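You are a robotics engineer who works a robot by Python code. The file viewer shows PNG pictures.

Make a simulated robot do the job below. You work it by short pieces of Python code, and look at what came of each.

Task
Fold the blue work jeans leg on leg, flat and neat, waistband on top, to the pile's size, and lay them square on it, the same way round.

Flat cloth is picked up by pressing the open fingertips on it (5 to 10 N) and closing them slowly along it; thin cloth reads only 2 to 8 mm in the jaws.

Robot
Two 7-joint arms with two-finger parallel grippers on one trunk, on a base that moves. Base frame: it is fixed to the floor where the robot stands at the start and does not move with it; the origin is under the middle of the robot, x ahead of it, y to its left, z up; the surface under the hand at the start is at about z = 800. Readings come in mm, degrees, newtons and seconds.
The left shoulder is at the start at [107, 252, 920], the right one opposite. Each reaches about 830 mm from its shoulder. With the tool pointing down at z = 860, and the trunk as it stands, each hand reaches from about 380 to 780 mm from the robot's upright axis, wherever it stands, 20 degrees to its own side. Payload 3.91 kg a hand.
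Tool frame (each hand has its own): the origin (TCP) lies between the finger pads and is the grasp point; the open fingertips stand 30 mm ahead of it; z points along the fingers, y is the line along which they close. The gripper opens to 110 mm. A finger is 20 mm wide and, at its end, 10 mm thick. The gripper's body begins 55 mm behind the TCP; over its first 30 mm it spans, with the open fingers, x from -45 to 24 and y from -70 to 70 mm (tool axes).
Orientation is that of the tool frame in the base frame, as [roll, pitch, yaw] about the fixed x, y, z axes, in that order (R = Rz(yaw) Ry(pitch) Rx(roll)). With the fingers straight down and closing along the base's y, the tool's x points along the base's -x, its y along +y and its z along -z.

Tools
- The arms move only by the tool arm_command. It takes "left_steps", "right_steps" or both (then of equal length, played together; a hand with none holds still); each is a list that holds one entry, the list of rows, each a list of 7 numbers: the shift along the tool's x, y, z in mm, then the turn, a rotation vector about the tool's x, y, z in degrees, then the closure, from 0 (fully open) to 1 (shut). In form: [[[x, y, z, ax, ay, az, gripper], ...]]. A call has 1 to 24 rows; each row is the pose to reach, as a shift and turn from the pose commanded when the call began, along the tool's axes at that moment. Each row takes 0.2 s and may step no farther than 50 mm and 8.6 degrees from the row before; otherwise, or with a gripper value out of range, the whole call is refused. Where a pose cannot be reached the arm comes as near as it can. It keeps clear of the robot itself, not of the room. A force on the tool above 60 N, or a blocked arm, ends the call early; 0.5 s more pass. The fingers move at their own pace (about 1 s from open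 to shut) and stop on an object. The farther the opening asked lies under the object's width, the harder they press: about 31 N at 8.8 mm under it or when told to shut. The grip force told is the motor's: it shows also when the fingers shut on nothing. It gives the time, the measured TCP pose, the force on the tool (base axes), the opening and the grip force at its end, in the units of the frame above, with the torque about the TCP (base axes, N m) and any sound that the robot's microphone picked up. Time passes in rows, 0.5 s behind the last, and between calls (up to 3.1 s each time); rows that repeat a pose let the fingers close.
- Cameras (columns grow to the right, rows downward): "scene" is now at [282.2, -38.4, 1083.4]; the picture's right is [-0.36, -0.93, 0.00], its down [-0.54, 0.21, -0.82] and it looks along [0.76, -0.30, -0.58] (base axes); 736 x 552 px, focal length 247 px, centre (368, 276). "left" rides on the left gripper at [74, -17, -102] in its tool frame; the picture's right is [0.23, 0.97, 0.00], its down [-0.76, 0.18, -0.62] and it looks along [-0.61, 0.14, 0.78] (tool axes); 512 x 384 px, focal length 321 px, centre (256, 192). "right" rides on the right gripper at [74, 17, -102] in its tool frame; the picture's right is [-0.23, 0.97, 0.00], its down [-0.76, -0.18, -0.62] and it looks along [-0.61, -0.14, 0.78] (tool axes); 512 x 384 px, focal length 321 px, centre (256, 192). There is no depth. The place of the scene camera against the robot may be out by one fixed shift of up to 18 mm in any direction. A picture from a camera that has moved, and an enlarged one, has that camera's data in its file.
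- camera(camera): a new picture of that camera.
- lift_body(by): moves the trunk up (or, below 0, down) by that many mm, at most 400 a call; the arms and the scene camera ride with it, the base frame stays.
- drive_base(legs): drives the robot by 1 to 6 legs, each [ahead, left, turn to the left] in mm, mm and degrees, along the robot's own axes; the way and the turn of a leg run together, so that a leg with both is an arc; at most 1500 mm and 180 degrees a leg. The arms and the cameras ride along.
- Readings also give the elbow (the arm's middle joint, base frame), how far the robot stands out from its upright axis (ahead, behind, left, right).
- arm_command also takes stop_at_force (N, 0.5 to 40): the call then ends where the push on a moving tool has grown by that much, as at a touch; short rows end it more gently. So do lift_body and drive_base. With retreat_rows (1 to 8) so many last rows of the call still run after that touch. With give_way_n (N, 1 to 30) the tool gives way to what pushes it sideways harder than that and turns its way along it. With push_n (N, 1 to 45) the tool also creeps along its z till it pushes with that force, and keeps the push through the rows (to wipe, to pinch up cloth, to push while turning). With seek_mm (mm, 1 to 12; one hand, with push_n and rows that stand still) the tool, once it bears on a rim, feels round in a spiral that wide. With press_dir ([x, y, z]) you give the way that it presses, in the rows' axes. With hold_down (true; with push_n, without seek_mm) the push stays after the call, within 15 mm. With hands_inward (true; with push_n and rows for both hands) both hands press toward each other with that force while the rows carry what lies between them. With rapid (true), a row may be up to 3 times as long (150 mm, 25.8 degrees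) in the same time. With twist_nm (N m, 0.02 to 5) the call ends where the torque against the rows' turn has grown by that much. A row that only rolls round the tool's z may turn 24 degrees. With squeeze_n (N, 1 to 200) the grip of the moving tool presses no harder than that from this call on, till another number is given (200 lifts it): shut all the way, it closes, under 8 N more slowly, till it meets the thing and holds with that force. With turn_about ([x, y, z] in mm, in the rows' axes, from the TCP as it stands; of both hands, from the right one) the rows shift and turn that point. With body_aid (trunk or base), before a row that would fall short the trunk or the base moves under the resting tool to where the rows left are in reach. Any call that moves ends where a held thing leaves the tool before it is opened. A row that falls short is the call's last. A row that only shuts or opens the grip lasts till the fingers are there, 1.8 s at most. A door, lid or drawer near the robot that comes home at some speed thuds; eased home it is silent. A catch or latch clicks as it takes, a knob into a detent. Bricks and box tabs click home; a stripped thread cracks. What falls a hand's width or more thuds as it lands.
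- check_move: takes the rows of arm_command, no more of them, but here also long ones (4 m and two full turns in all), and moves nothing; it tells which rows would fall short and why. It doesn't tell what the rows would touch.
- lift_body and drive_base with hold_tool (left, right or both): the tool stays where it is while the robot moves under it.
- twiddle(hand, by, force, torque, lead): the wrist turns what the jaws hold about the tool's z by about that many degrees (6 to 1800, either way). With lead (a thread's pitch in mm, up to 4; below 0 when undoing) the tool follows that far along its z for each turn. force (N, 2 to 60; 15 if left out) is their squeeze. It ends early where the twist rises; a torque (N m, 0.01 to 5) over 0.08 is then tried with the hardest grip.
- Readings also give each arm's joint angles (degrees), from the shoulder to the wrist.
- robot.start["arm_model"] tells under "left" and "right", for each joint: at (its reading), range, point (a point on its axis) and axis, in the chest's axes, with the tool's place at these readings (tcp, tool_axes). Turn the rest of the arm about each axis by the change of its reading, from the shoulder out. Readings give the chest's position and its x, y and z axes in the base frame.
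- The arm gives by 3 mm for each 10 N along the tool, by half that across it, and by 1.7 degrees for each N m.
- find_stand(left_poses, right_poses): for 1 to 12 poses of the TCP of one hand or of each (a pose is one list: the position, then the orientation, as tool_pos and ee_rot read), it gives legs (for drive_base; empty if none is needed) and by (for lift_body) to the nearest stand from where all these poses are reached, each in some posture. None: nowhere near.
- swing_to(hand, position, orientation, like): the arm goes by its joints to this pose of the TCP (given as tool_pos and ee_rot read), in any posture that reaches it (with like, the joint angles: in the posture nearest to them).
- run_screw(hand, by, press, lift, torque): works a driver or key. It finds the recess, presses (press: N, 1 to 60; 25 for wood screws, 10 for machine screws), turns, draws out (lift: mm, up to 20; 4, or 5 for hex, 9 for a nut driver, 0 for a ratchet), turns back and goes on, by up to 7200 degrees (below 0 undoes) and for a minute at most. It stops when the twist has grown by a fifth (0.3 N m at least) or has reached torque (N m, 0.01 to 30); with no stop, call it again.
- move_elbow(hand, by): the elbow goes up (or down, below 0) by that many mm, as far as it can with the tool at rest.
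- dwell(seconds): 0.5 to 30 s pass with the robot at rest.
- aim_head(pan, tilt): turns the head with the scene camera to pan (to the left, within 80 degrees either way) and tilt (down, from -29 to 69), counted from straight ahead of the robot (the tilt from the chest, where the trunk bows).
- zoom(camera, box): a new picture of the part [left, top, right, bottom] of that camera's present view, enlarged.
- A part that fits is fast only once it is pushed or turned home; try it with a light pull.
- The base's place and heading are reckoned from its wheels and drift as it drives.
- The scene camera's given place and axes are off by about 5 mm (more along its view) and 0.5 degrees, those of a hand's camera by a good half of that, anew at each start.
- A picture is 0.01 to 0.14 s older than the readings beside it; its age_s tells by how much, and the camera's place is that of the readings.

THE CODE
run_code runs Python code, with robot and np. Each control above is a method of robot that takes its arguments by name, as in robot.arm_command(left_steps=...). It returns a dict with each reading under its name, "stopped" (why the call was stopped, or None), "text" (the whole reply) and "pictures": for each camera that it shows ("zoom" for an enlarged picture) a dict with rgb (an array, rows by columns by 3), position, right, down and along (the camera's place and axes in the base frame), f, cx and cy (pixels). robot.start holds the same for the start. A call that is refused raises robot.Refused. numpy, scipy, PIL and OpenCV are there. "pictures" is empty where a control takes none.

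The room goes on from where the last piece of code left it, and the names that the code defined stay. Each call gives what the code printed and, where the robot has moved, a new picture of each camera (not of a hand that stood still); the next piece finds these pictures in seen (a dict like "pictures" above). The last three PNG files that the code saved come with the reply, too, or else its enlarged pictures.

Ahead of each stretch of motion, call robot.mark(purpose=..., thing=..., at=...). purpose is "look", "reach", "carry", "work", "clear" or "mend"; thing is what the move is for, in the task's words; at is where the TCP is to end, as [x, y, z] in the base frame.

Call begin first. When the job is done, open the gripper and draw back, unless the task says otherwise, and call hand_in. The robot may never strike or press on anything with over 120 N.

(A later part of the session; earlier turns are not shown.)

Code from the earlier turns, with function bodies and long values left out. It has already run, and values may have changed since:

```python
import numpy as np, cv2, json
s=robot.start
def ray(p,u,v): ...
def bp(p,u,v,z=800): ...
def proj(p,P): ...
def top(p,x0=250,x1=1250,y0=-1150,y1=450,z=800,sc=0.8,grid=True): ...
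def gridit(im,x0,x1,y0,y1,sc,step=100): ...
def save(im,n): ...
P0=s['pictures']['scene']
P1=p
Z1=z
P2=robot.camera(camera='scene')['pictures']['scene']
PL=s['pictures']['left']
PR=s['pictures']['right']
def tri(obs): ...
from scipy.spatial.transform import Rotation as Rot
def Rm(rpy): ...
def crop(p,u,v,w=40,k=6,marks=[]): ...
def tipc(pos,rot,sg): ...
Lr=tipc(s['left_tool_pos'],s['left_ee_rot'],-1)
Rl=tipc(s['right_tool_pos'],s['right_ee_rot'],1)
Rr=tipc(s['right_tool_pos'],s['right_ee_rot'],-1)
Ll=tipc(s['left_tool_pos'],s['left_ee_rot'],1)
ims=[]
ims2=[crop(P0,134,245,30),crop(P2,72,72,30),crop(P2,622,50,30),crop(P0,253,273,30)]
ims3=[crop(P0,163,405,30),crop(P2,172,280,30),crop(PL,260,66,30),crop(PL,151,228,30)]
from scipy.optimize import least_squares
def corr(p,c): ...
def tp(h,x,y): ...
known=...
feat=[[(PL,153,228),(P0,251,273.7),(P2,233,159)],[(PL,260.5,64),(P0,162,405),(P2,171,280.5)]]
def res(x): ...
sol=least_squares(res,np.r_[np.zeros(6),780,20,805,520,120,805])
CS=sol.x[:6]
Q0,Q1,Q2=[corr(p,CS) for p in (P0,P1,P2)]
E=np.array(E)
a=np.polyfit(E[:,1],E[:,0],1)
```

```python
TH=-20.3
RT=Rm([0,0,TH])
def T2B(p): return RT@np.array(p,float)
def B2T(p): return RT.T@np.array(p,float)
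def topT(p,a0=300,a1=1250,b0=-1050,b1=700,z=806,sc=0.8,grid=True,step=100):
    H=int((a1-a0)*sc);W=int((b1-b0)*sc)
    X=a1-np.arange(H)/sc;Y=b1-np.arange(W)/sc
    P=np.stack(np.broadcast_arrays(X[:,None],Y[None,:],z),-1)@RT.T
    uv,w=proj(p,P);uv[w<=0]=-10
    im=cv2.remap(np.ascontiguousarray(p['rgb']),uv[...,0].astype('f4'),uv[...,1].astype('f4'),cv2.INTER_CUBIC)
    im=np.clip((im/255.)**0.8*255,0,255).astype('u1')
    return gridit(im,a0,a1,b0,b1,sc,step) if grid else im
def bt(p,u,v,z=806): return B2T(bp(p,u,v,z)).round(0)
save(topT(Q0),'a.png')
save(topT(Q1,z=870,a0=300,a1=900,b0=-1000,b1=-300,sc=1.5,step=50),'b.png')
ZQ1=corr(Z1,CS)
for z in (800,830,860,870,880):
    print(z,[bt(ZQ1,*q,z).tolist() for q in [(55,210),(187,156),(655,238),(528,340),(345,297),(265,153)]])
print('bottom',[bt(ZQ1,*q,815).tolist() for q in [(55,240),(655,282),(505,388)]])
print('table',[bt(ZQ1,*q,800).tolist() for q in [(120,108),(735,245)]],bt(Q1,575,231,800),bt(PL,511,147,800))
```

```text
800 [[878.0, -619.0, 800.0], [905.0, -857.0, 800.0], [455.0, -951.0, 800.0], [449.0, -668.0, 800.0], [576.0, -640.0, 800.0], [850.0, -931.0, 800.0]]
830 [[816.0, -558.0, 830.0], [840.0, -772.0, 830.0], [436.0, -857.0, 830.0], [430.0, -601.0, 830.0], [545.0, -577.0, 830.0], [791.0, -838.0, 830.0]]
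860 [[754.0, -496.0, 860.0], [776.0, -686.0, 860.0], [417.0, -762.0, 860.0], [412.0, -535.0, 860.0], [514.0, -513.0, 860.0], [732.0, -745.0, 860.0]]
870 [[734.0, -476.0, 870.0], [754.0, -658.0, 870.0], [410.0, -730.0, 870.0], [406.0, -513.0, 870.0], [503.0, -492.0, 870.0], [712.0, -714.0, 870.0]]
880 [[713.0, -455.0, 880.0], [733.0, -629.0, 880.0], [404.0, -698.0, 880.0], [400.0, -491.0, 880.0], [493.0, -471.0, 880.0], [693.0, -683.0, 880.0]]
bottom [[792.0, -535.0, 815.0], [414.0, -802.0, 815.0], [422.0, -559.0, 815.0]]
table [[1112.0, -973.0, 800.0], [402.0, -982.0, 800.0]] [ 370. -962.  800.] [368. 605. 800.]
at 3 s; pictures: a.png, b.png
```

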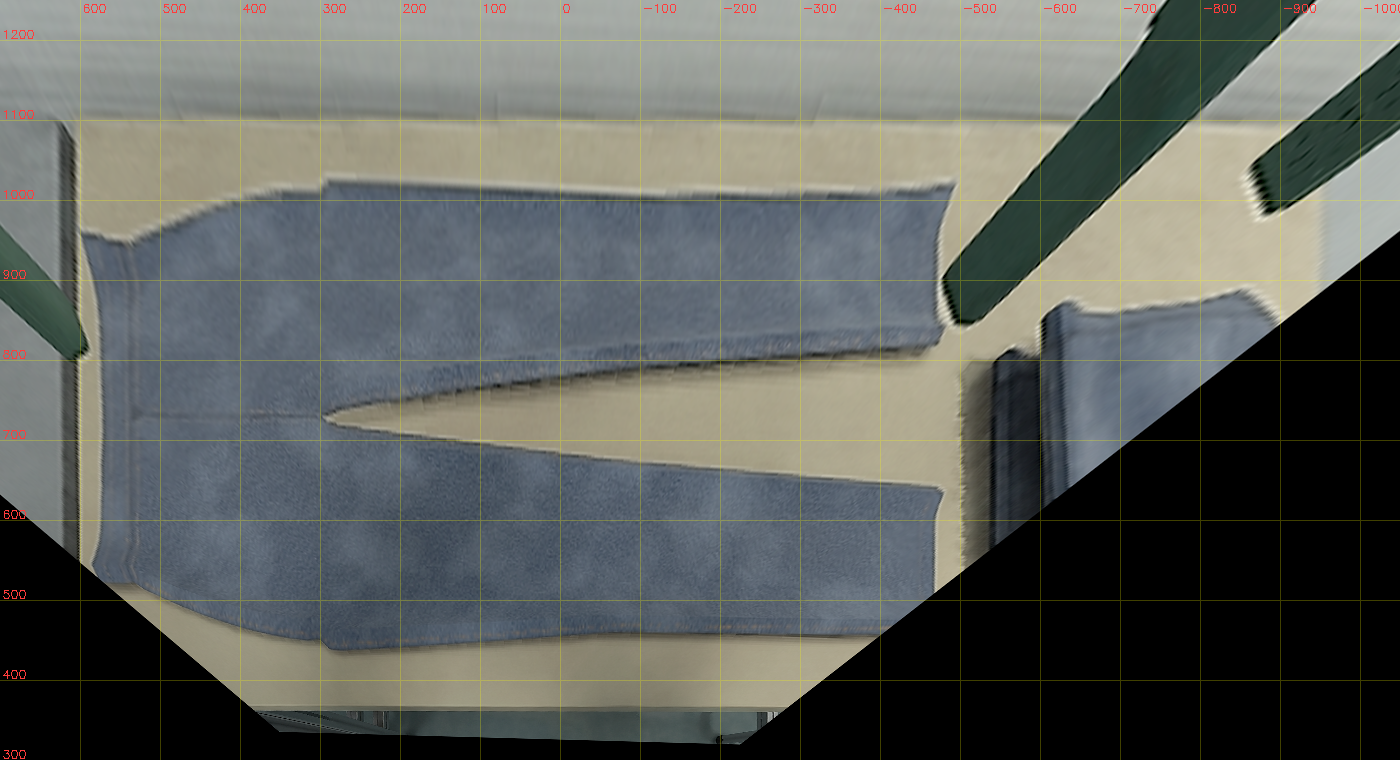

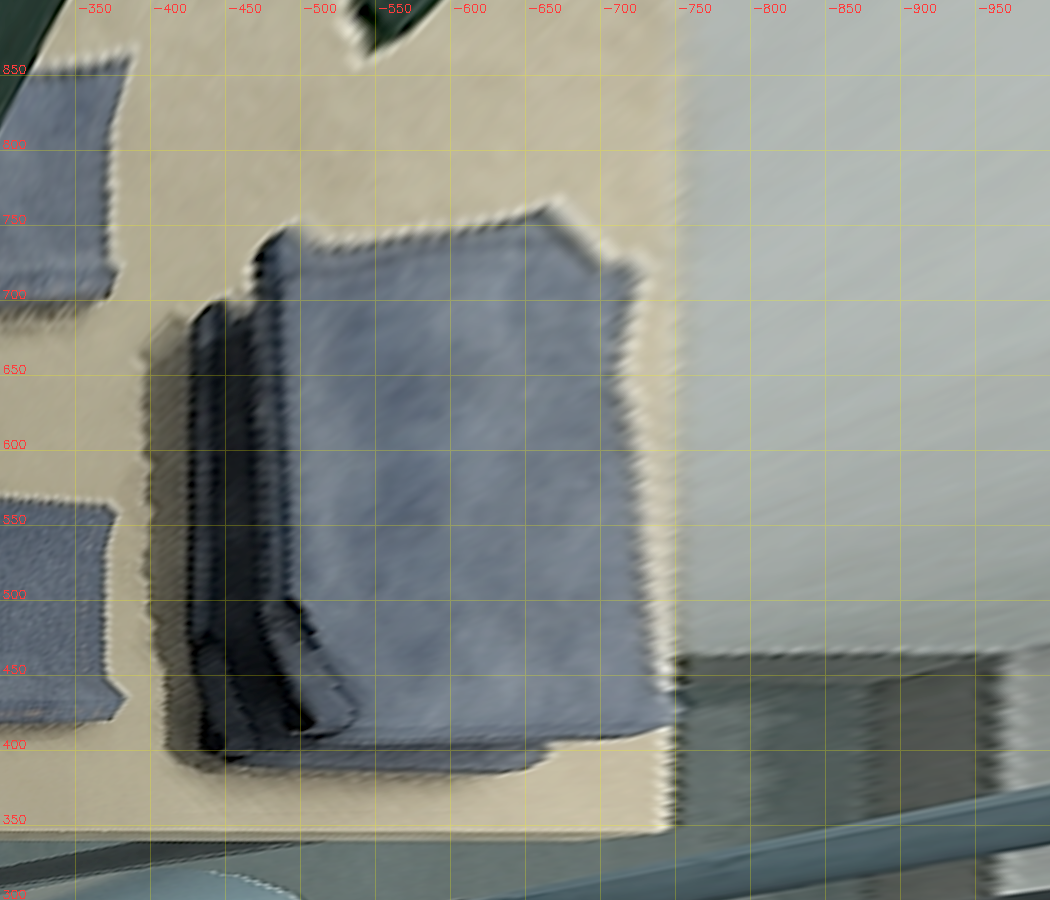

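```python
def RtoE(R): return Rot.from_matrix(R).as_euler('xyz',degrees=True)
DOWN=np.diag([-1.,1,-1])
def ori(yaw=0,tilt=0,roll=0):
    # table frame: yaw about z, tilt>0 fingers point ahead, roll about own z
    return Rm([0,0,yaw])@Rm([0,-tilt,0])@DOWN@Rm([0,0,roll])
def poseB(p,R): return list(T2B(p))+list(RtoE(RT@R))
for tilt in (0,15,30,45):
  for bl,br in ((430,-330),(480,-400)):
    r=robot.find_stand(left_poses=[poseB([975,bl,832],ori(0,tilt))],right_poses=[poseB([975,br,832],ori(0,tilt))])
    print(tilt,bl,br,{k:v for k,v in r.items() if k not in('pictures',)})
```

```text
0 430 -330 {'stopped': None, 'text': 'legs: None\nby: None', 'legs': None, 'by': None}
0 480 -400 {'stopped': None, 'text': 'legs: None\nby: None', 'legs': None, 'by': None}
15 430 -330 {'stopped': None, 'text': 'legs: [[300.0, -75.0, 0.0], [0.0, 0.0, -15.0]]\nby: 200.0', 'legs': [[300.0, -75.0, 0.0], [0.0, 0.0, -15.0]], 'by': 200.0}
15 480 -400 {'stopped': None, 'text': 'legs: [[300.0, 0.0, 0.0], [0.0, 0.0, -15.0]]\nby: 100.0', 'legs': [[300.0, 0.0, 0.0], [0.0, 0.0, -15.0]], 'by': 100.0}
30 430 -330 {'stopped': None, 'text': 'legs: [[300.0, 0.0, 0.0], [0.0, 0.0, -15.0]]\nby: 100.0', 'legs': [[300.0, 0.0, 0.0], [0.0, 0.0, -15.0]], 'by': 100.0}
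30 480 -400 {'stopped': None, 'text': 'legs: [[300.0, 0.0, 0.0], [0.0, 0.0, -15.0]]\nby: 100.0', 'legs': [[300.0, 0.0, 0.0], [0.0, 0.0, -15.0]], 'by': 100.0}
45 430 -330 {'stopped': None, 'text': 'legs: [[300.0, 0.0, 0.0], [0.0, 0.0, -15.0]]\nby: 100.0', 'legs': [[300.0, 0.0, 0.0], [0.0, 0.0, -15.0]], 'by': 100.0}
45 480 -400 {'stopped': None, 'text': 'legs: [[300.0, 0.0, 0.0], [0.0, 0.0, -15.0]]\nby: 100.0', 'legs': [[300.0, 0.0, 0.0], [0.0, 0.0, -15.0]], 'by': 100.0}
at 3 s; pictures: scene
```

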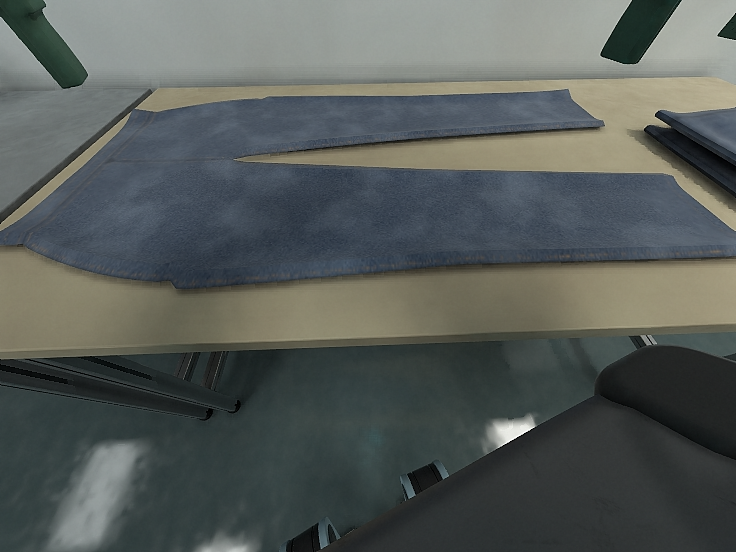

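```python
AM=s['arm_model']
CA=np.array(s['chest axes']).T; CP=np.array(s['chest position'])
def rodr(a,t):
    K=np.array([[0,-a[2],a[1]],[a[2],0,-a[0]],[-a[1],a[0],0]]);return np.eye(3)+np.sin(t)*K+(1-np.cos(t))*K@K
MD={}
for h in AM:
    m=AM[h];ax=np.array(m['axis']);ax/=np.linalg.norm(ax,axis=1)[:,None]
    U,_,V=np.linalg.svd(np.array(m['tool_axes']).T)
    MD[h]=(np.array(m['at']),np.array(m['range']),np.array(m['point']),ax,np.array(m['tcp']),U@V)
def fkc(h,q):
    at,rg,pt,ax,tcp,ta=MD[h];R=np.eye(3);t=np.zeros(3);Ps=[];As=[]
    for i in range(7):
        Ps.append(R@pt[i]+t);As.append(R@ax[i])
        Ri=rodr(ax[i],np.radians(q[i]-at[i]));t=t+R@(pt[i]-Ri@pt[i]);R=R@Ri
    return R@tcp+t,R@ta,np.array(Ps),np.array(As)
for h in AM:
    p,R,Ps,As=fkc(h,s[h+'_joint angles']);print((CA@p+CP).round(1),RtoE(CA@R).round(1),(Ps@CA.T+CP).round(0).tolist())
    print(np.linalg.norm(Ps[3]-Ps[1]),np.linalg.norm(Ps[5]-Ps[3]),np.linalg.norm(p-Ps[5]))
def ikc(h,p,R,q0,it=60,mg=3):
    at,rg,*_=MD[h];q=np.array(q0,float);lo=rg[:,0]+mg;hi=rg[:,1]-mg
    for k in range(it):
        pp,RR,Ps,As=fkc(h,q)
        e=np.r_[p-pp,200*Rot.from_matrix(R@RR.T).as_rotvec()]
        if np.linalg.norm(e)<0.3:break
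        J=np.vstack([np.cross(As,pp-Ps).T,200*As.T])
        w=np.ones(7)
        for _ in range(3):
            Jw=J*w;dq=w*(Jw.T@np.linalg.solve(Jw@Jw.T+100*np.eye(6),e))
            bad=((q<=lo+1e-6)&(dq<0))|((q>=hi-1e-6)&(dq>0))
            if not bad.any():break
            w[bad]=0
        dq=np.degrees(dq);dq*=min(1,15/max(abs(dq).max(),1e-9))
        q=np.clip(q+dq,lo,hi)
    return q,np.linalg.norm(e)
def chestT(ar,br,yaw,dz,dx=0):
    Rb=Rm([0,0,yaw]);return Rb@CA,np.array([ar,br,0])+Rb@np.array([92.7+dx,0,932.9+dz])
rng=np.random.default_rng(0)
def ikT(h,p,R,st,q0=None,n=6):
    A,c=chestT(*st);pc=A.T@(np.array(p,float)-c);Rc=A.T@R
    best=None
    seeds=[q0] if q0 is not None else [[90,70,-20,60,130,-90,50],MD[h][0]]+[rng.uniform(MD[h][1][:,0],MD[h][1][:,1]) for _ in range(n)]
    for q_ in seeds:
        q,e=ikc(h,pc,Rc,q_)
        if best is None or e<best[1]:best=(q,e)
        if e<0.5:break
    return best
for ar in (150,190,230):
  for dz in (0,100,200):
    o=[]
    for tilt in (0,10,20,30,40):
        R=ori(0,tilt);tip=np.array([985,-380,803]);q,e=ikT('right',tip-30*R[:,2],R,(ar,30,0,dz),n=2);o.append(round(e))
    print(ar,dz,o)
```

```text
[ 500.7  112.2 1038.2] [-179.6    0.4  179.9] [[106.0, 182.0, 920.0], [106.0, 252.0, 920.0], [181.0, 293.0, 972.0], [364.0, 361.0, 1102.0], [422.0, 292.0, 1152.0], [499.0, 114.0, 1228.0], [500.0, 113.0, 1173.0]]
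334.15896056736904 308.6941042520897 190.02434055235756
[ 395.9 -317.1 1039.5] [ 1.797e+02 -1.000e-01 -1.796e+02] [[106.0, -182.0, 920.0], [106.0, -252.0, 920.0], [113.0, -327.0, 985.0], [152.0, -490.0, 1150.0], [237.0, -447.0, 1191.0], [396.0, -318.0, 1230.0], [396.0, -318.0, 1175.0]]
334.14508631473166 308.618777356392 190.00981553714942
150 0 [93, 62, 30, 0, 0]
150 100 [78, 57, 27, 0, 0]
150 200 [87, 65, 37, 8, 0]
190 0 [60, 26, 0, 0, 0]
190 100 [54, 23, 0, 0, 0]
190 200 [61, 29, 0, 0, 0]
230 0 [26, 0, 0, 0, 0]
230 100 [21, 0, 0, 0, 0]
230 200 [25, 0, 0, 0, 0]
at 3 s; pictures: none, as the robot has not moved
```

```python
def show(r,keys=None):
    print('stopped:',r.get('stopped'),'| t',r.get('time'))
    for h in('left','right'):
        R=RT.T@Rm(r[h+'_ee_rot'])
        print(h,'T',B2T(r[h+'_tool_pos']).round(1),'z',R[:,2].round(2),'y',R[:,1].round(2),'F',B2T(r[h+'_ft_force']).round(1),'gap',r[h+'_finger_gap'],'grip',r[h+'_grasp_force'],'q',r[h+'_joint angles'],'elb',B2T(r[h+'_elbow']).round(0))
    x,y,hd=r['robot x, y, heading'];print('robot T',B2T([x,y,0]).round(1)[:2],round(hd-TH,1),'chest',B2T(r['chest position']).round(1),r['trunk travel left (down, up)'],r['stands out'],r['head pan, tilt'])
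    known_=set(r.keys())
    ex=[l for l in r['text'].split('\n') if l.split(':')[0] not in s]
    if ex:print(ex)
robot.mark(purpose="reach",thing="far leg of the jeans",at=T2B([975,30,900]).round(0).tolist())
r=robot.lift_body(by=150);show(r);print(r['chest axes'])
P3=robot.camera(camera='scene')['pictures']['scene'];Q3=corr(P3,CS)
save(topT(Q3,a0=100,a1=1200),'a.png')
```

```text
stopped: None | t 5.3
left T [ 431.   279.7 1187.2] z [ 0.01 -0.   -1.  ] y [-0.34  0.94 -0.01] F [-0.2 -0.2 -0.2] gap 110.0 grip 0.0 q [152.0, 20.9, -80.1, 75.6, 114.2, -115.1, 62.5] elb [ 211.  444. 1233.]
right T [ 481.2 -159.7 1189. ] z [-0.  0. -1.] y [-0.35  0.94  0.01] F [-0.   0.1 -0.2] gap 110.0 grip 0.0 q [23.8, 136.0, 36.0, 101.7, 140.1, -97.9, 33.7] elb [ 291. -394. 1314.]
robot T [-1.8  0.8] 20.2 chest [  55.5   20.8 1078.4] [-331.0, 183.0] [550.0, 310.0, 420.0, 550.0] [-21.8, 55.5]
[[0.8488, 0.0, -0.5287], [0.0, 1.0, 0.0], [0.5287, 0.0, 0.8488]]
at 5 s; pictures: scene, right, left, a.png
```

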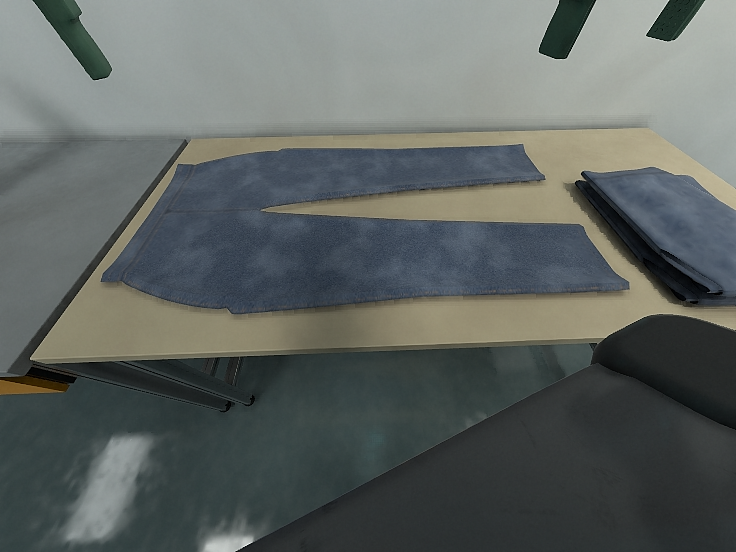

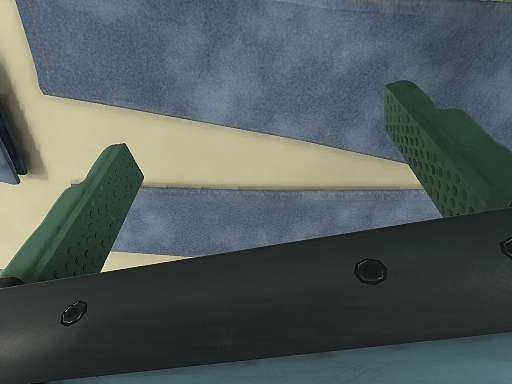

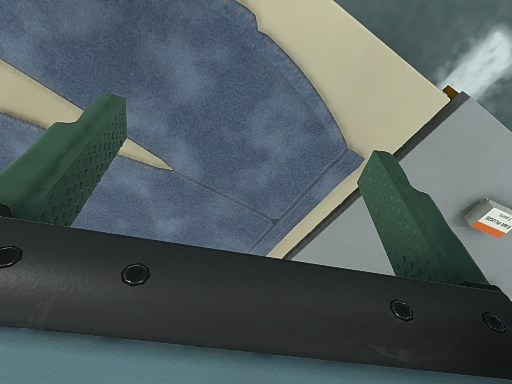

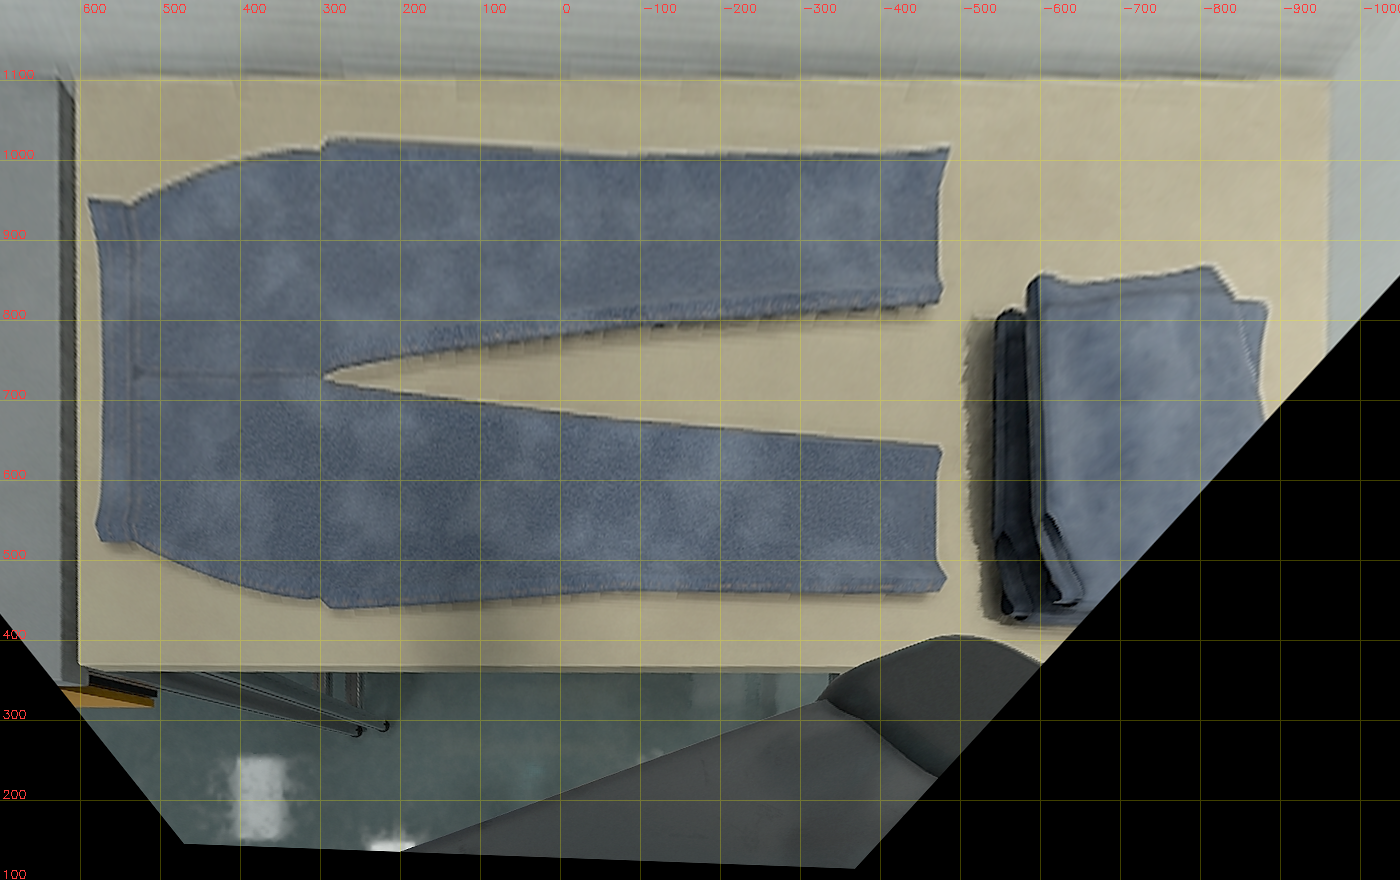

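```python
last=r
def chestT(ar,br,yaw,dz=150,dx=0):
    f=dz/150.
    pit=40.1-8.2*f;x=92.7-32*f;z=932.9+145.5*f
    Rb=Rm([0,0,yaw]);return Rb@Rm([0,pit,0]),np.array([ar,br,0])+Rb@np.array([x+dx,0,z])
def pinchR(h,fw=0,out=0):
    sg=1 if h=='right' else -1
    return Rm([0,-fw,0])@ori(90*sg,-out)
print(pinchR('right',0,20).round(2))
for ar in (240,250,260,270):
  for out in (0,10,20,30):
    o=[]
    for h,tip in (('right',[968,-370,803]),('left',[960,430,803])):
        R=pinchR(h,0,out);q,e=ikT(h,np.array(tip)-30*R[:,2],R,(ar,35,0,150),q0=last[h+'_joint angles']);o.append((round(e),q.round(0).tolist()))
    print(ar,out,o)
print('room corner',bt(Q1,552,203,0),bt(Q1,527,216,0),bt(Q1,586,209,0))
print('box',bt(last['pictures']['left'] if last.get('pictures') else seen['left'],490,217,830))
print('legs',bt(Q3,250,404,0),bt(Q3,226,410,0),bt(Q1,488,387,0))
```

```text
[[-0.   -1.   -0.  ]
 [-0.94  0.   -0.34]
 [ 0.34  0.   -0.94]]
240 0 [(46, [-63.0, 144.0, 94.0, 42.0, 86.0, -80.0, -81.0]), (14, [118.0, 23.0, -89.0, 22.0, 89.0, -85.0, -91.0])]
240 10 [(56, [-58.0, 144.0, 80.0, 47.0, 86.0, -77.0, -74.0]), (9, [118.0, 20.0, -95.0, 22.0, 84.0, -84.0, -87.0])]
240 20 [(50, [-63.0, 144.0, 89.0, 56.0, 69.0, -82.0, -69.0]), (5, [118.0, 14.0, -99.0, 16.0, 79.0, -84.0, -86.0])]
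240 30 [(59, [-63.0, 144.0, 87.0, 61.0, 61.0, -84.0, -65.0]), (4, [117.0, 9.0, -108.0, 14.0, 77.0, -84.0, -82.0])]
250 0 [(37, [-63.0, 144.0, 93.0, 42.0, 86.0, -81.0, -81.0]), (7, [118.0, 15.0, -88.0, 5.0, 89.0, -86.0, -100.0])]
250 10 [(37, [-61.0, 144.0, 86.0, 51.0, 81.0, -80.0, -75.0]), (0, [118.0, 17.0, -93.0, 16.0, 83.0, -85.0, -90.0])]
250 20 [(43, [-63.0, 144.0, 89.0, 56.0, 69.0, -83.0, -69.0]), (0, [119.0, 18.0, -99.0, 24.0, 78.0, -85.0, -82.0])]
250 30 [(52, [-63.0, 144.0, 87.0, 61.0, 62.0, -86.0, -64.0]), (0, [119.0, 15.0, -108.0, 26.0, 76.0, -86.0, -76.0])]
260 0 [(29, [-63.0, 144.0, 93.0, 43.0, 87.0, -82.0, -81.0]), (0, [117.0, 24.0, -88.0, 22.0, 88.0, -86.0, -91.0])]
260 10 [(31, [-62.0, 144.0, 88.0, 51.0, 80.0, -82.0, -74.0]), (0, [118.0, 25.0, -93.0, 31.0, 83.0, -86.0, -82.0])]
260 20 [(36, [-63.0, 144.0, 89.0, 57.0, 69.0, -85.0, -69.0]), (0, [119.0, 23.0, -99.0, 35.0, 78.0, -87.0, -76.0])]
260 30 [(45, [-63.0, 144.0, 87.0, 62.0, 62.0, -87.0, -64.0]), (0, [120.0, 19.0, -108.0, 36.0, 76.0, -87.0, -71.0])]
270 0 [(20, [-63.0, 144.0, 101.0, 44.0, 81.0, -86.0, -81.0]), (0, [117.0, 29.0, -88.0, 33.0, 88.0, -86.0, -86.0])]
270 10 [(24, [-62.0, 144.0, 88.0, 51.0, 80.0, -83.0, -74.0]), (0, [119.0, 29.0, -93.0, 39.0, 82.0, -86.0, -78.0])]
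270 20 [(29, [-63.0, 144.0, 89.0, 57.0, 70.0, -86.0, -68.0]), (0, [120.0, 26.0, -99.0, 42.0, 77.0, -87.0, -72.0])]
270 30 [(38, [-63.0, 144.0, 86.0, 62.0, 62.0, -89.0, -63.0]), (0, [121.0, 23.0, -108.0, 43.0, 75.0, -88.0, -67.0])]
room corner [ 1178. -4577.     0.] [ 1215. -3682.     0.] [  760. -4583.     0.]
box [479. 853. 830.]
legs [409. 565.   0.] [390. 665.   0.] [ 416. -914.    0.]
at 5 s; pictures: none, as the robot has not moved
```

```python
CAMT={'left':(np.array([74,-17,-102.]),np.array([[0.23,0.97,0],[-0.76,0.18,-0.62],[-0.61,0.14,0.78]])),'right':(np.array([74,17,-102.]),np.array([[-0.23,0.97,0],[-0.76,-0.18,-0.62],[-0.61,-0.14,0.78]]))}
def handcam(h,p,R):
    o,B=CAMT[h];return dict(position=np.array(p)+R@o,right=R@B[0],down=R@B[1],along=R@B[2],f=320.6,cx=256,cy=192)
stB=(-1.5,1.4,0,150)
for pos in ([400,-400,1030],[350,-420,1030],[420,-400,1100]):
  for yaw in (90,110,125):
    R=ori(yaw,-10);c=handcam('right',pos,R)
    q,e=ikT('right',pos,R,stB,q0=[120,40,-90,100,90,-90,-30])
    print(pos,yaw,round(e),q.round(0),[proj(c,X)[0].round(0).tolist() for X in ([30,-100,800],[130,-100,800],[100,-100,700],[100,-100,900])])
for ar in (250,260):
    for out in (0,10,20):
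        R=pinchR('right',0,out);q,e=ikT('right',np.array([968,-370,803])-30*R[:,2],R,(ar,35,0,150),q0=[120,40,-90,100,90,-90,-30]);print(ar,out,round(e),q.round(0))
```

```text
[400, -400, 1030] 90 0 [ 155.   74. -100.  119.  102. -112.  -45.] [[593.0, 251.0], [509.0, 262.0], [489.0, 218.0], [602.0, 322.0]]
[400, -400, 1030] 110 0 [ 148.   76.  -91.  121.   99. -112.  -65.] [[481.0, 319.0], [417.0, 311.0], [411.0, 268.0], [473.0, 380.0]]
[400, -400, 1030] 125 0 [ 140.   77.  -81.  123.   98. -112.  -80.] [[403.0, 348.0], [350.0, 331.0], [352.0, 290.0], [386.0, 402.0]]
[350, -420, 1030] 90 14 [ 167.   83. -109.  127.  103. -112.  -46.] [[547.0, 268.0], [468.0, 278.0], [455.0, 233.0], [546.0, 339.0]]
[350, -420, 1030] 110 8 [ 167.   85. -107.  129.  102. -112.  -67.] [[444.0, 324.0], [380.0, 317.0], [380.0, 273.0], [427.0, 385.0]]
[350, -420, 1030] 125 2 [ 167.   86. -105.  130.  101. -112.  -82.] [[370.0, 347.0], [315.0, 330.0], [323.0, 289.0], [345.0, 400.0]]
[420, -400, 1100] 90 16 [ 167.   68. -106.  109.  107. -112.  -50.] [[566.0, 218.0], [494.0, 229.0], [478.0, 194.0], [569.0, 272.0]]
[420, -400, 1100] 110 8 [ 167.   69. -105.  111.  105. -112.  -69.] [[469.0, 286.0], [412.0, 280.0], [407.0, 245.0], [459.0, 332.0]]
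[420, -400, 1100] 125 2 [ 167.   70. -103.  112.  105. -112.  -84.] [[399.0, 316.0], [351.0, 300.0], [353.0, 267.0], [383.0, 357.0]]
250 0 15 [118.  23. -90.  20.  90. -85. -93.]
250 10 9 [118.  20. -95.  22.  85. -84. -88.]
250 20 4 [118.  14. -98.  15.  77. -84. -87.]
260 0 9 [118.  23. -90.  19.  90. -85. -94.]
260 10 0 [118.  18. -93.  16.  83. -85. -91.]
260 20 0 [118.  19. -98.  25.  77. -86. -82.]
at 5 s; pictures: none, as the robot has not moved
```

```python
from scipy.interpolate import PchipInterpolator
from scipy.spatial.transform import Slerp
OT=np.zeros(3)
def T2B(p): return RT@np.array(p,float)+OT
def B2T(p): return RT.T@(np.array(p,float)-OT)
def show(r):
    print('stopped:',r.get('stopped'),'| t',r.get('time'))
    for h in('left','right'):
        R=RT.T@Rm(r[h+'_ee_rot'])
        print(h,'T',B2T(r[h+'_tool_pos']).round(1),'z',R[:,2].round(2),'y',R[:,1].round(2),'F',(RT.T@r[h+'_ft_force']).round(1),'gap',r[h+'_finger_gap'],'grip',r[h+'_grasp_force'],'q',r[h+'_joint angles'],'elb',B2T(r[h+'_elbow']).round(0))
    x,y,hd=r['robot x, y, heading'];print('robot T',B2T([x,y,0]).round(1)[:2],round(hd-TH,1),'chest',B2T(r['chest position']).round(1),r['trunk travel left (down, up)'],r['stands out'],r['head pan, tilt'])
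    ex=[l for l in r['text'].split('\n') if l.split(':')[0] not in s]
    if ex:print(ex)
def cur(h): return B2T(last[h+'_tool_pos']),RT.T@Rm(last[h+'_ee_rot'])
GR={'left':0.,'right':0.}
def gapc(g): return 1-g/110.
def path(h,wps,n,ease=True,ts=None,start=None):
    # wps: [(pos,R,closure)] in the table frame -> n poses
    p0,R0=cur(h) if start is None else start[:2]
    P=np.array([p0]+[w[0] for w in wps],float);Rs=[R0]+[w[1] for w in wps];G=[GR[h] if start is None else start[2]]+[w[2] for w in wps]
    if ts is None:
        d=[max(np.linalg.norm(P[i+1]-P[i]),4*np.degrees(Rot.from_matrix(Rs[i].T@Rs[i+1]).magnitude()),1.) for i in range(len(wps))]
        t=np.r_[0,np.cumsum(d)];t/=t[-1]
    else: t=np.r_[0,ts]
    u=np.arange(1,n+1)/n
    if ease: u=0.5*u+0.5*(0.5-0.5*np.cos(np.pi*u))
    u=np.clip(u,0,1)
    Pu=PchipInterpolator(t,P)(u);Ru=Slerp(t,Rot.from_matrix(np.array(Rs)))(u).as_matrix();Gu=np.interp(u,t,G)
    return list(zip(Pu,Ru,Gu))
def rows(h,poses):
    p0,R0=cur(h)
    return [[float(v) for v in np.r_[R0.T@(np.array(p)-p0),Rot.from_matrix(R0.T@R).as_rotvec(degrees=True),np.clip(g,0,1)].round(3)] for p,R,g in poses]
def args(L,R):
    a={}
    if L is not None:a['left_steps']=[rows('left',L)]
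    if R is not None:a['right_steps']=[rows('right',R)]
    return a
def go(L=None,R=None,quiet=False,**kw):
    global last
    r=robot.arm_command(**args(L,R),**kw);last=r
    if L is not None:GR['left']=L[-1][2]
    if R is not None:GR['right']=R[-1][2]
    if not quiet:show(r)
    return r
def chk(L=None,R=None):
    r=robot.check_move(**args(L,R));print(r['text']);return r
def inB(pos,R): return B2T(pos),RT.T@R
g50=gapc(50)
Lp=path('left',[(*inB([520,390,1060],ori(-90,0)),g50)],14)
Rp=path('right',[(*inB([410,-380,1100],ori(60,0)),g50)],14)
chk(Lp,Rp)
q,e=ikT('right',[400,-400,1030],ori(110,12),stB,q0=[120,40,-90,100,90,-90,-30]);print(q,e)
qlike=q
```

```text
every row is in reach
[ 133.34198198   79.0974702   -76.17463562  110.90919723  113.9187599
 -109.02483771  -71.22855386] 0.003818628901311665
at 5 s; pictures: scene
```

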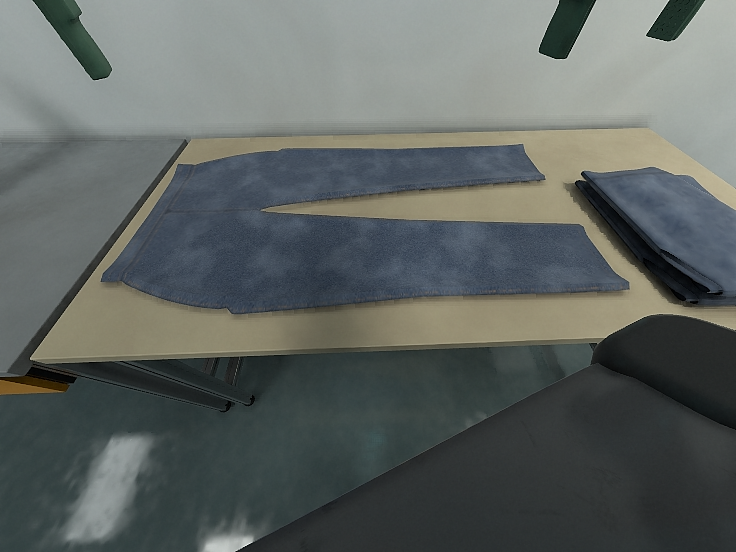

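```python
robot.mark(purpose="reach",thing="far leg of the jeans",at=T2B([968,-370,835]).round(0).tolist())
go(Lp,Rp)
last=robot.swing_to(hand='right',position=[400,-400,1030],orientation=RtoE(ori(110,12)).tolist(),like=qlike.tolist());show(last)
```

```text
stopped: None | t 8.7
left T [ 352.1  545.1 1060.8] z [ 0. -0. -1.] y [0.94 0.34 0.  ] F [-0.2 -0.2  0.1] gap 49.9 grip 0.1 q [143.4, 58.4, -88.6, 88.9, 101.5, -109.7, -57.5] elb [  65.  579. 1141.]
right T [ 516.7 -215.  1100.5] z [-0. -0. -1.] y [-0.99  0.17  0.  ] F [-0.1 -0.1  0.1] gap 49.3 grip 0.0 q [14.7, 118.7, 39.9, 108.7, 122.9, -98.7, -24.7] elb [ 326. -450. 1229.]
robot T [-1.9  0.8] 20.2 chest [  55.5   20.6 1077.9] [-331.0, 183.0] [580.0, 310.0, 590.0, 610.0] [-21.8, 55.5]
["left joints allow a turn about the tool's z of: [110.0, -230.0]", "right joints allow a turn about the tool's z of: [210.0, -150.0]"]
stopped: None | t 13.8
left T [ 352.1  545.2 1060.7] z [ 0. -0. -1.] y [0.94 0.35 0.  ] F [-0.1  0.1 -0.1] gap 49.9 grip 0.1 q [143.6, 58.5, -89.0, 89.0, 101.6, -109.5, -57.4] elb [  65.  578. 1142.]
right T [ 514.1 -236.9 1030.1] z [-0.13  0.16 -0.98] y [-0.76 -0.65  0.  ] F [-0.4  0.1  0.2] gap 49.3 grip 0.1 q [131.8, 78.9, -74.4, 110.9, 113.8, -109.3, -71.0] elb [ 354. -480. 1092.]
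robot T [-1.9  0.8] 20.2 chest [  55.4   20.7 1078.5] [-331.0, 183.0] [580.0, 310.0, 590.0, 640.0] [-21.8, 55.5]
at 14 s; pictures: scene, right, left
```

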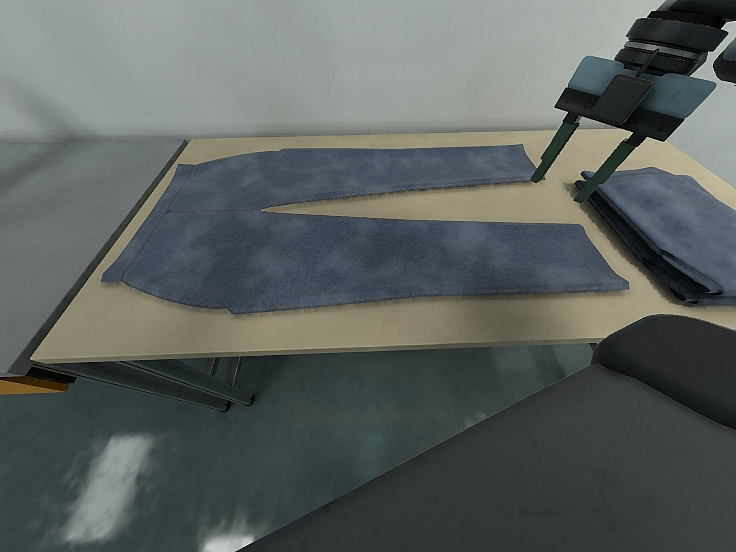

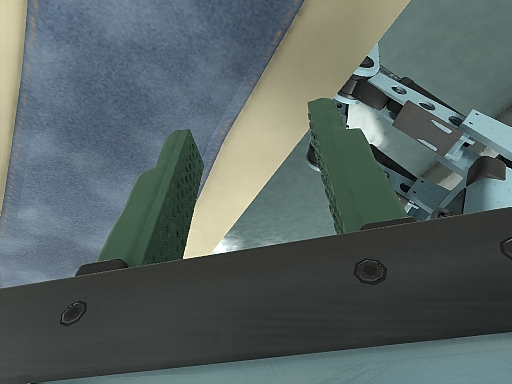

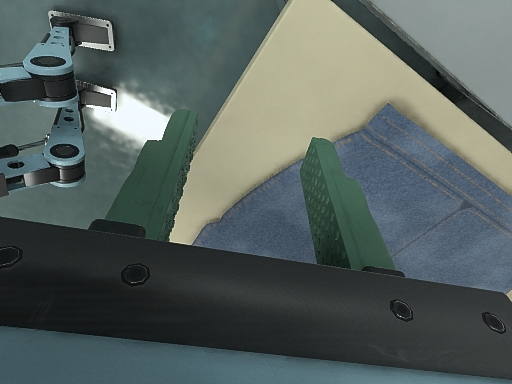

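```python
HL=seen['left'];HR=seen['right']
for nm,p in (('L',HL),('R',HR)):
    im=cv2.resize(p['rgb'],None,fx=2,fy=2,interpolation=cv2.INTER_CUBIC)
    for y in ((-100,) if nm=='R' else (100,)):
        for x in (-100,0,50,100,150,200):
            pts=np.array([[x,y,z] for z in range(0,1001,50)]);uv,w=proj(p,pts)
            cv2.polylines(im,[(uv*2).astype('i4')],False,(255,255,0),1)
            cv2.putText(im,str(x),tuple((uv[12]*2).astype(int).tolist()),0,0.45,(255,0,0),1)
        for z in (0,200,400,600,750,800,900):
            pts=np.array([[x,y,z] for x in (-100,200)]);uv,w=proj(p,pts)
            cv2.polylines(im,[(uv*2).astype('i4')],False,(255,0,255),1)
            cv2.putText(im,'z%d'%z,tuple((uv[1]*2).astype(int).tolist()),0,0.45,(255,0,255),1)
    save(im,nm+'.png')
print(tri([(HL,47,62),(HR,312,158)]),tri([(HL,65,152),(HR,366,62)]))
```

```text
(array([121.1, 150.1, 437.7]), [array([6.8, 0.9]), array([3.8, 1.8])]) (array([  70.3, -134.3,  375.9]), [array([-3.7,  0.1]), array([-3.6, -1.3])])
at 14 s; pictures: L.png, R.png
```

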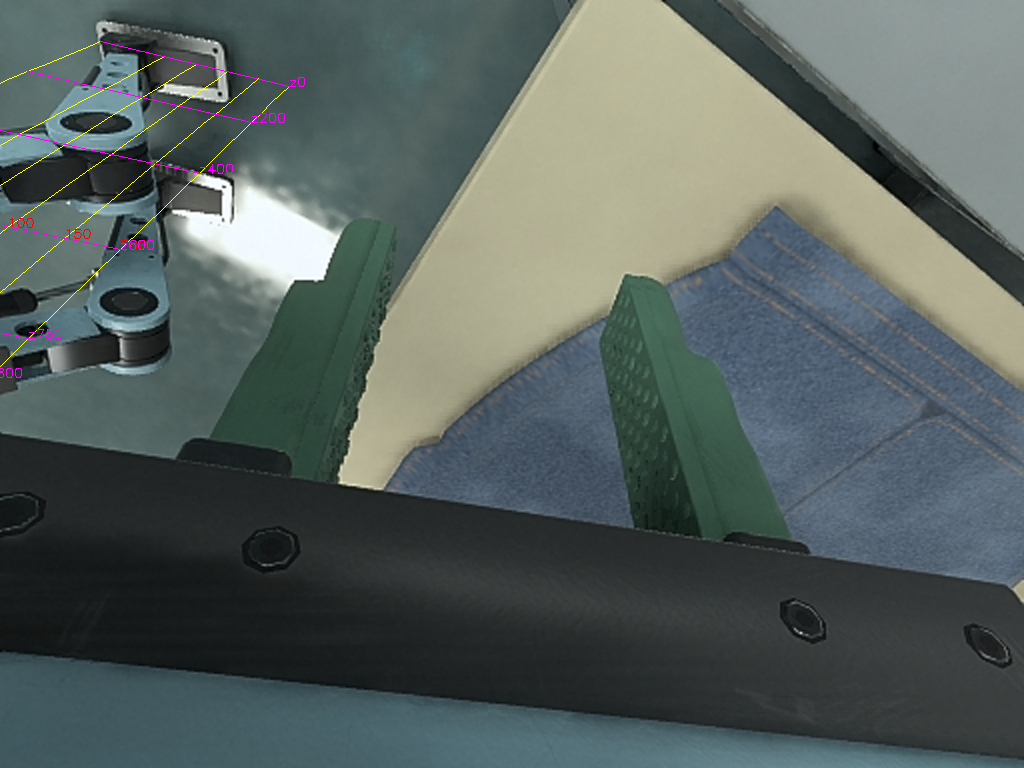

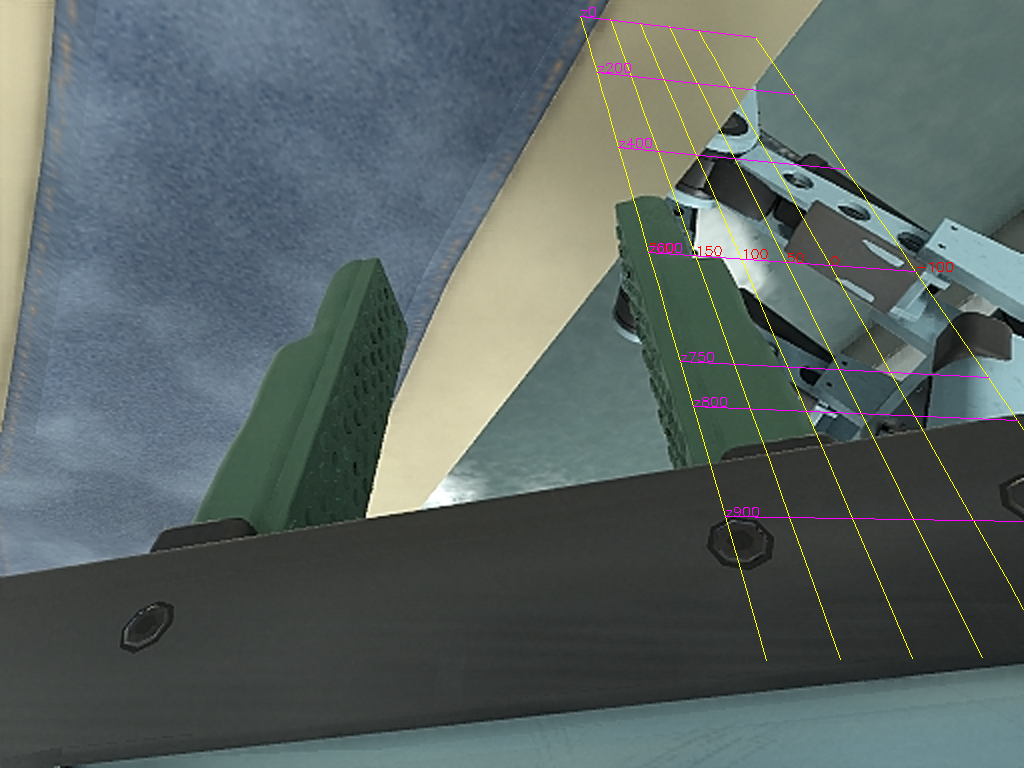

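```python
robot.mark(purpose="reach",thing="far leg of the jeans",at=T2B([968,-370,835]).round(0).tolist())
last=robot.drive_base(legs=[[0,0,-20.2],[280,34,0]]);show(last)
last=robot.aim_head(pan=0,tilt=48);show(last)
def snap(): 
    return corr(robot.camera(camera='scene')['pictures']['scene'],CS)
def csh():
    # the camera's shift turns with the robot
    c=CS.copy();c[:3]=Rm([0,0,last['robot x, y, heading'][2]])@CS[:3];return c
def snap(): return corr(robot.camera(camera='scene')['pictures']['scene'],csh())
def topT(p,a0=300,a1=1200,b0=-1050,b1=700,z=806,sc=0.8,grid=True,step=100):
    H=int((a1-a0)*sc);W=int((b1-b0)*sc)
    X=a1-np.arange(H)/sc;Y=b1-np.arange(W)/sc
    P=np.stack(np.broadcast_arrays(X[:,None],Y[None,:],z),-1)@RT.T+OT
    uv,w=proj(p,P);uv[w<=0]=-10
    im=cv2.remap(np.ascontiguousarray(p['rgb']),uv[...,0].astype('f4'),uv[...,1].astype('f4'),cv2.INTER_CUBIC)
    im=np.clip((im/255.)**0.8*255,0,255).astype('u1')
    return gridit(im,a0,a1,b0,b1,sc,step) if grid else im
Q4=snap();save(topT(Q4),'a.png')
```

```text
stopped: None | t 17.2
left T [ 795.1  429.1 1060.3] z [ 0. -0. -1.] y [ 1.    0.01 -0.  ] F [-0.   0.1 -0.2] gap 49.9 grip 0.1 q [143.6, 58.5, -89.0, 89.0, 101.6, -109.4, -57.4] elb [ 536.  558. 1142.]
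right T [ 681.  -361.1 1030. ] z [-0.07  0.2  -0.98] y [-0.94 -0.35  0.  ] F [-0.3  0.2  0. ] gap 49.3 grip 0.1 q [131.7, 78.9, -74.3, 111.0, 113.8, -109.3, -70.9] elb [ 448. -536. 1092.]
robot T [281.3  35.7] 0.6 chest [ 337.2   36.8 1078.5] [-331.0, 183.0] [580.0, 310.0, 590.0, 640.0] [-21.8, 55.5]
stopped: None | t 18.4
left T [ 795.   429.1 1060.6] z [ 0. -0. -1.] y [1.   0.01 0.  ] F [-0.2 -0.2  0. ] gap 49.9 grip 0.0 q [143.6, 58.5, -89.0, 89.0, 101.6, -109.5, -57.4] elb [ 536.  558. 1142.]
right T [ 681.  -361.1 1030.2] z [-0.07  0.2  -0.98] y [-0.94 -0.35 -0.  ] F [0.  0.2 0.1] gap 49.3 grip 0.1 q [131.7, 78.8, -74.3, 110.9, 113.9, -109.3, -70.9] elb [ 448. -536. 1092.]
robot T [281.7  35.8] 0.6 chest [ 337.1   36.7 1078.5] [-331.0, 183.0] [580.0, 310.0, 590.0, 640.0] [0.0, 48.0]
at 18 s; pictures: scene, right, left, a.png
```

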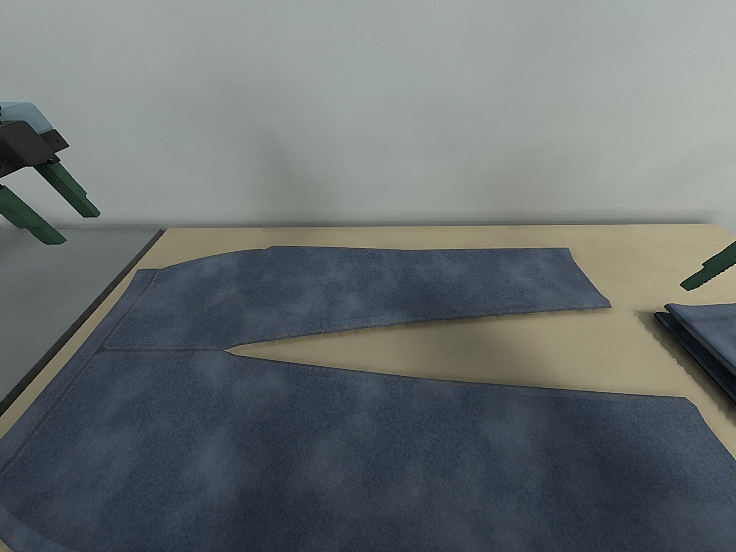

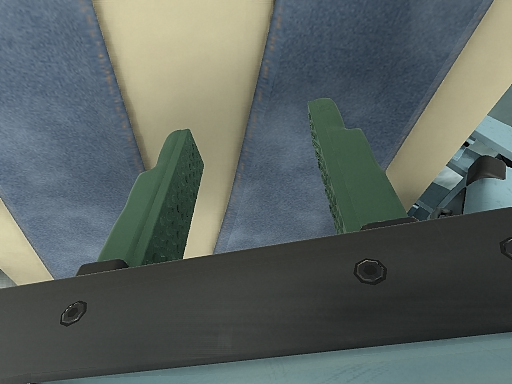

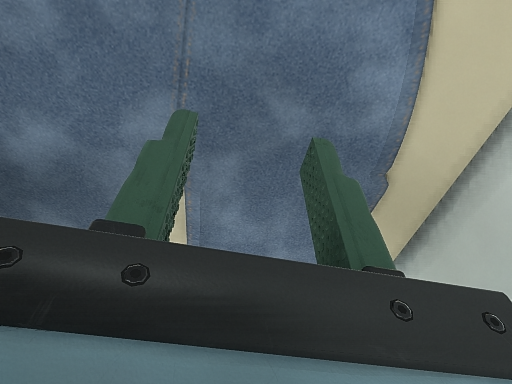

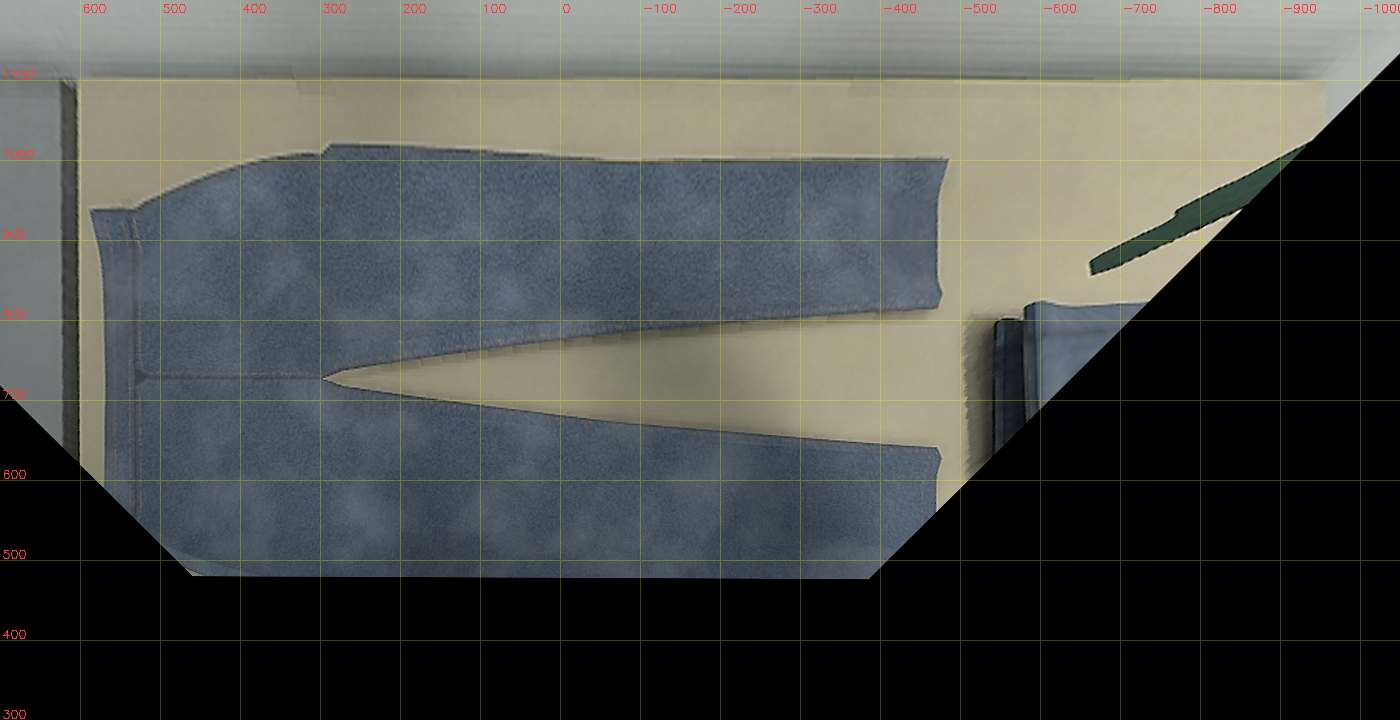

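```python
RL=pinchR('left',0,5);RR=pinchR('right',0,5)
def tcp(tip,R): return np.array(tip,float)-30*R[:,2]
Lp=path('left',[(tcp([954,430,845],RL),RL,g50)],13)
Rp=path('right',[(tcp([968,-370,845],RR),RR,g50)],13)
c=chk(Lp,Rp)
if 'every row' in c['text']:
    go(Lp,Rp)
    def hv(h,z=806,w=130,sc=3,p=None):
        p=p or robot.camera(camera=h)['pictures'][h];c,R=cur(h);c=c+30*R[:,2]
        return topT(p,c[0]-w,c[0]+w,c[1]-w,c[1]+w,z,sc,step=20)
    save(np.hstack([hv('left'),hv('right')]),'a.png')
```

```text
every row is in reach
stopped: None | t 21.5
left T [953.4 427.4 874.9] z [-0.    0.09 -1.  ] y [ 1. -0. -0.] F [-0.5  0.3  0.2] gap 49.9 grip 0.0 q [123.5, 32.8, -95.1, 45.3, 89.2, -89.1, -78.0] elb [ 648.  445. 1073.]
right T [ 967.6 -367.5  874.7] z [-0.   -0.09 -1.  ] y [-1.  0.  0.] F [-0.2  0.2 -0.1] gap 49.3 grip 0.2 q [120.1, 30.1, -85.4, 36.0, 81.2, -91.6, -84.0] elb [ 660. -354. 1061.]
robot T [281.7  35.8] 0.6 chest [ 337.1   36.8 1078.5] [-331.0, 183.0] [740.0, 310.0, 480.0, 500.0] [0.0, 48.0]
["left joints allow a turn about the tool's z of: [90.0, -250.0]", "right joints allow a turn about the tool's z of: [250.0, -80.0]"]
at 21 s; pictures: scene, right, left, a.png
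```

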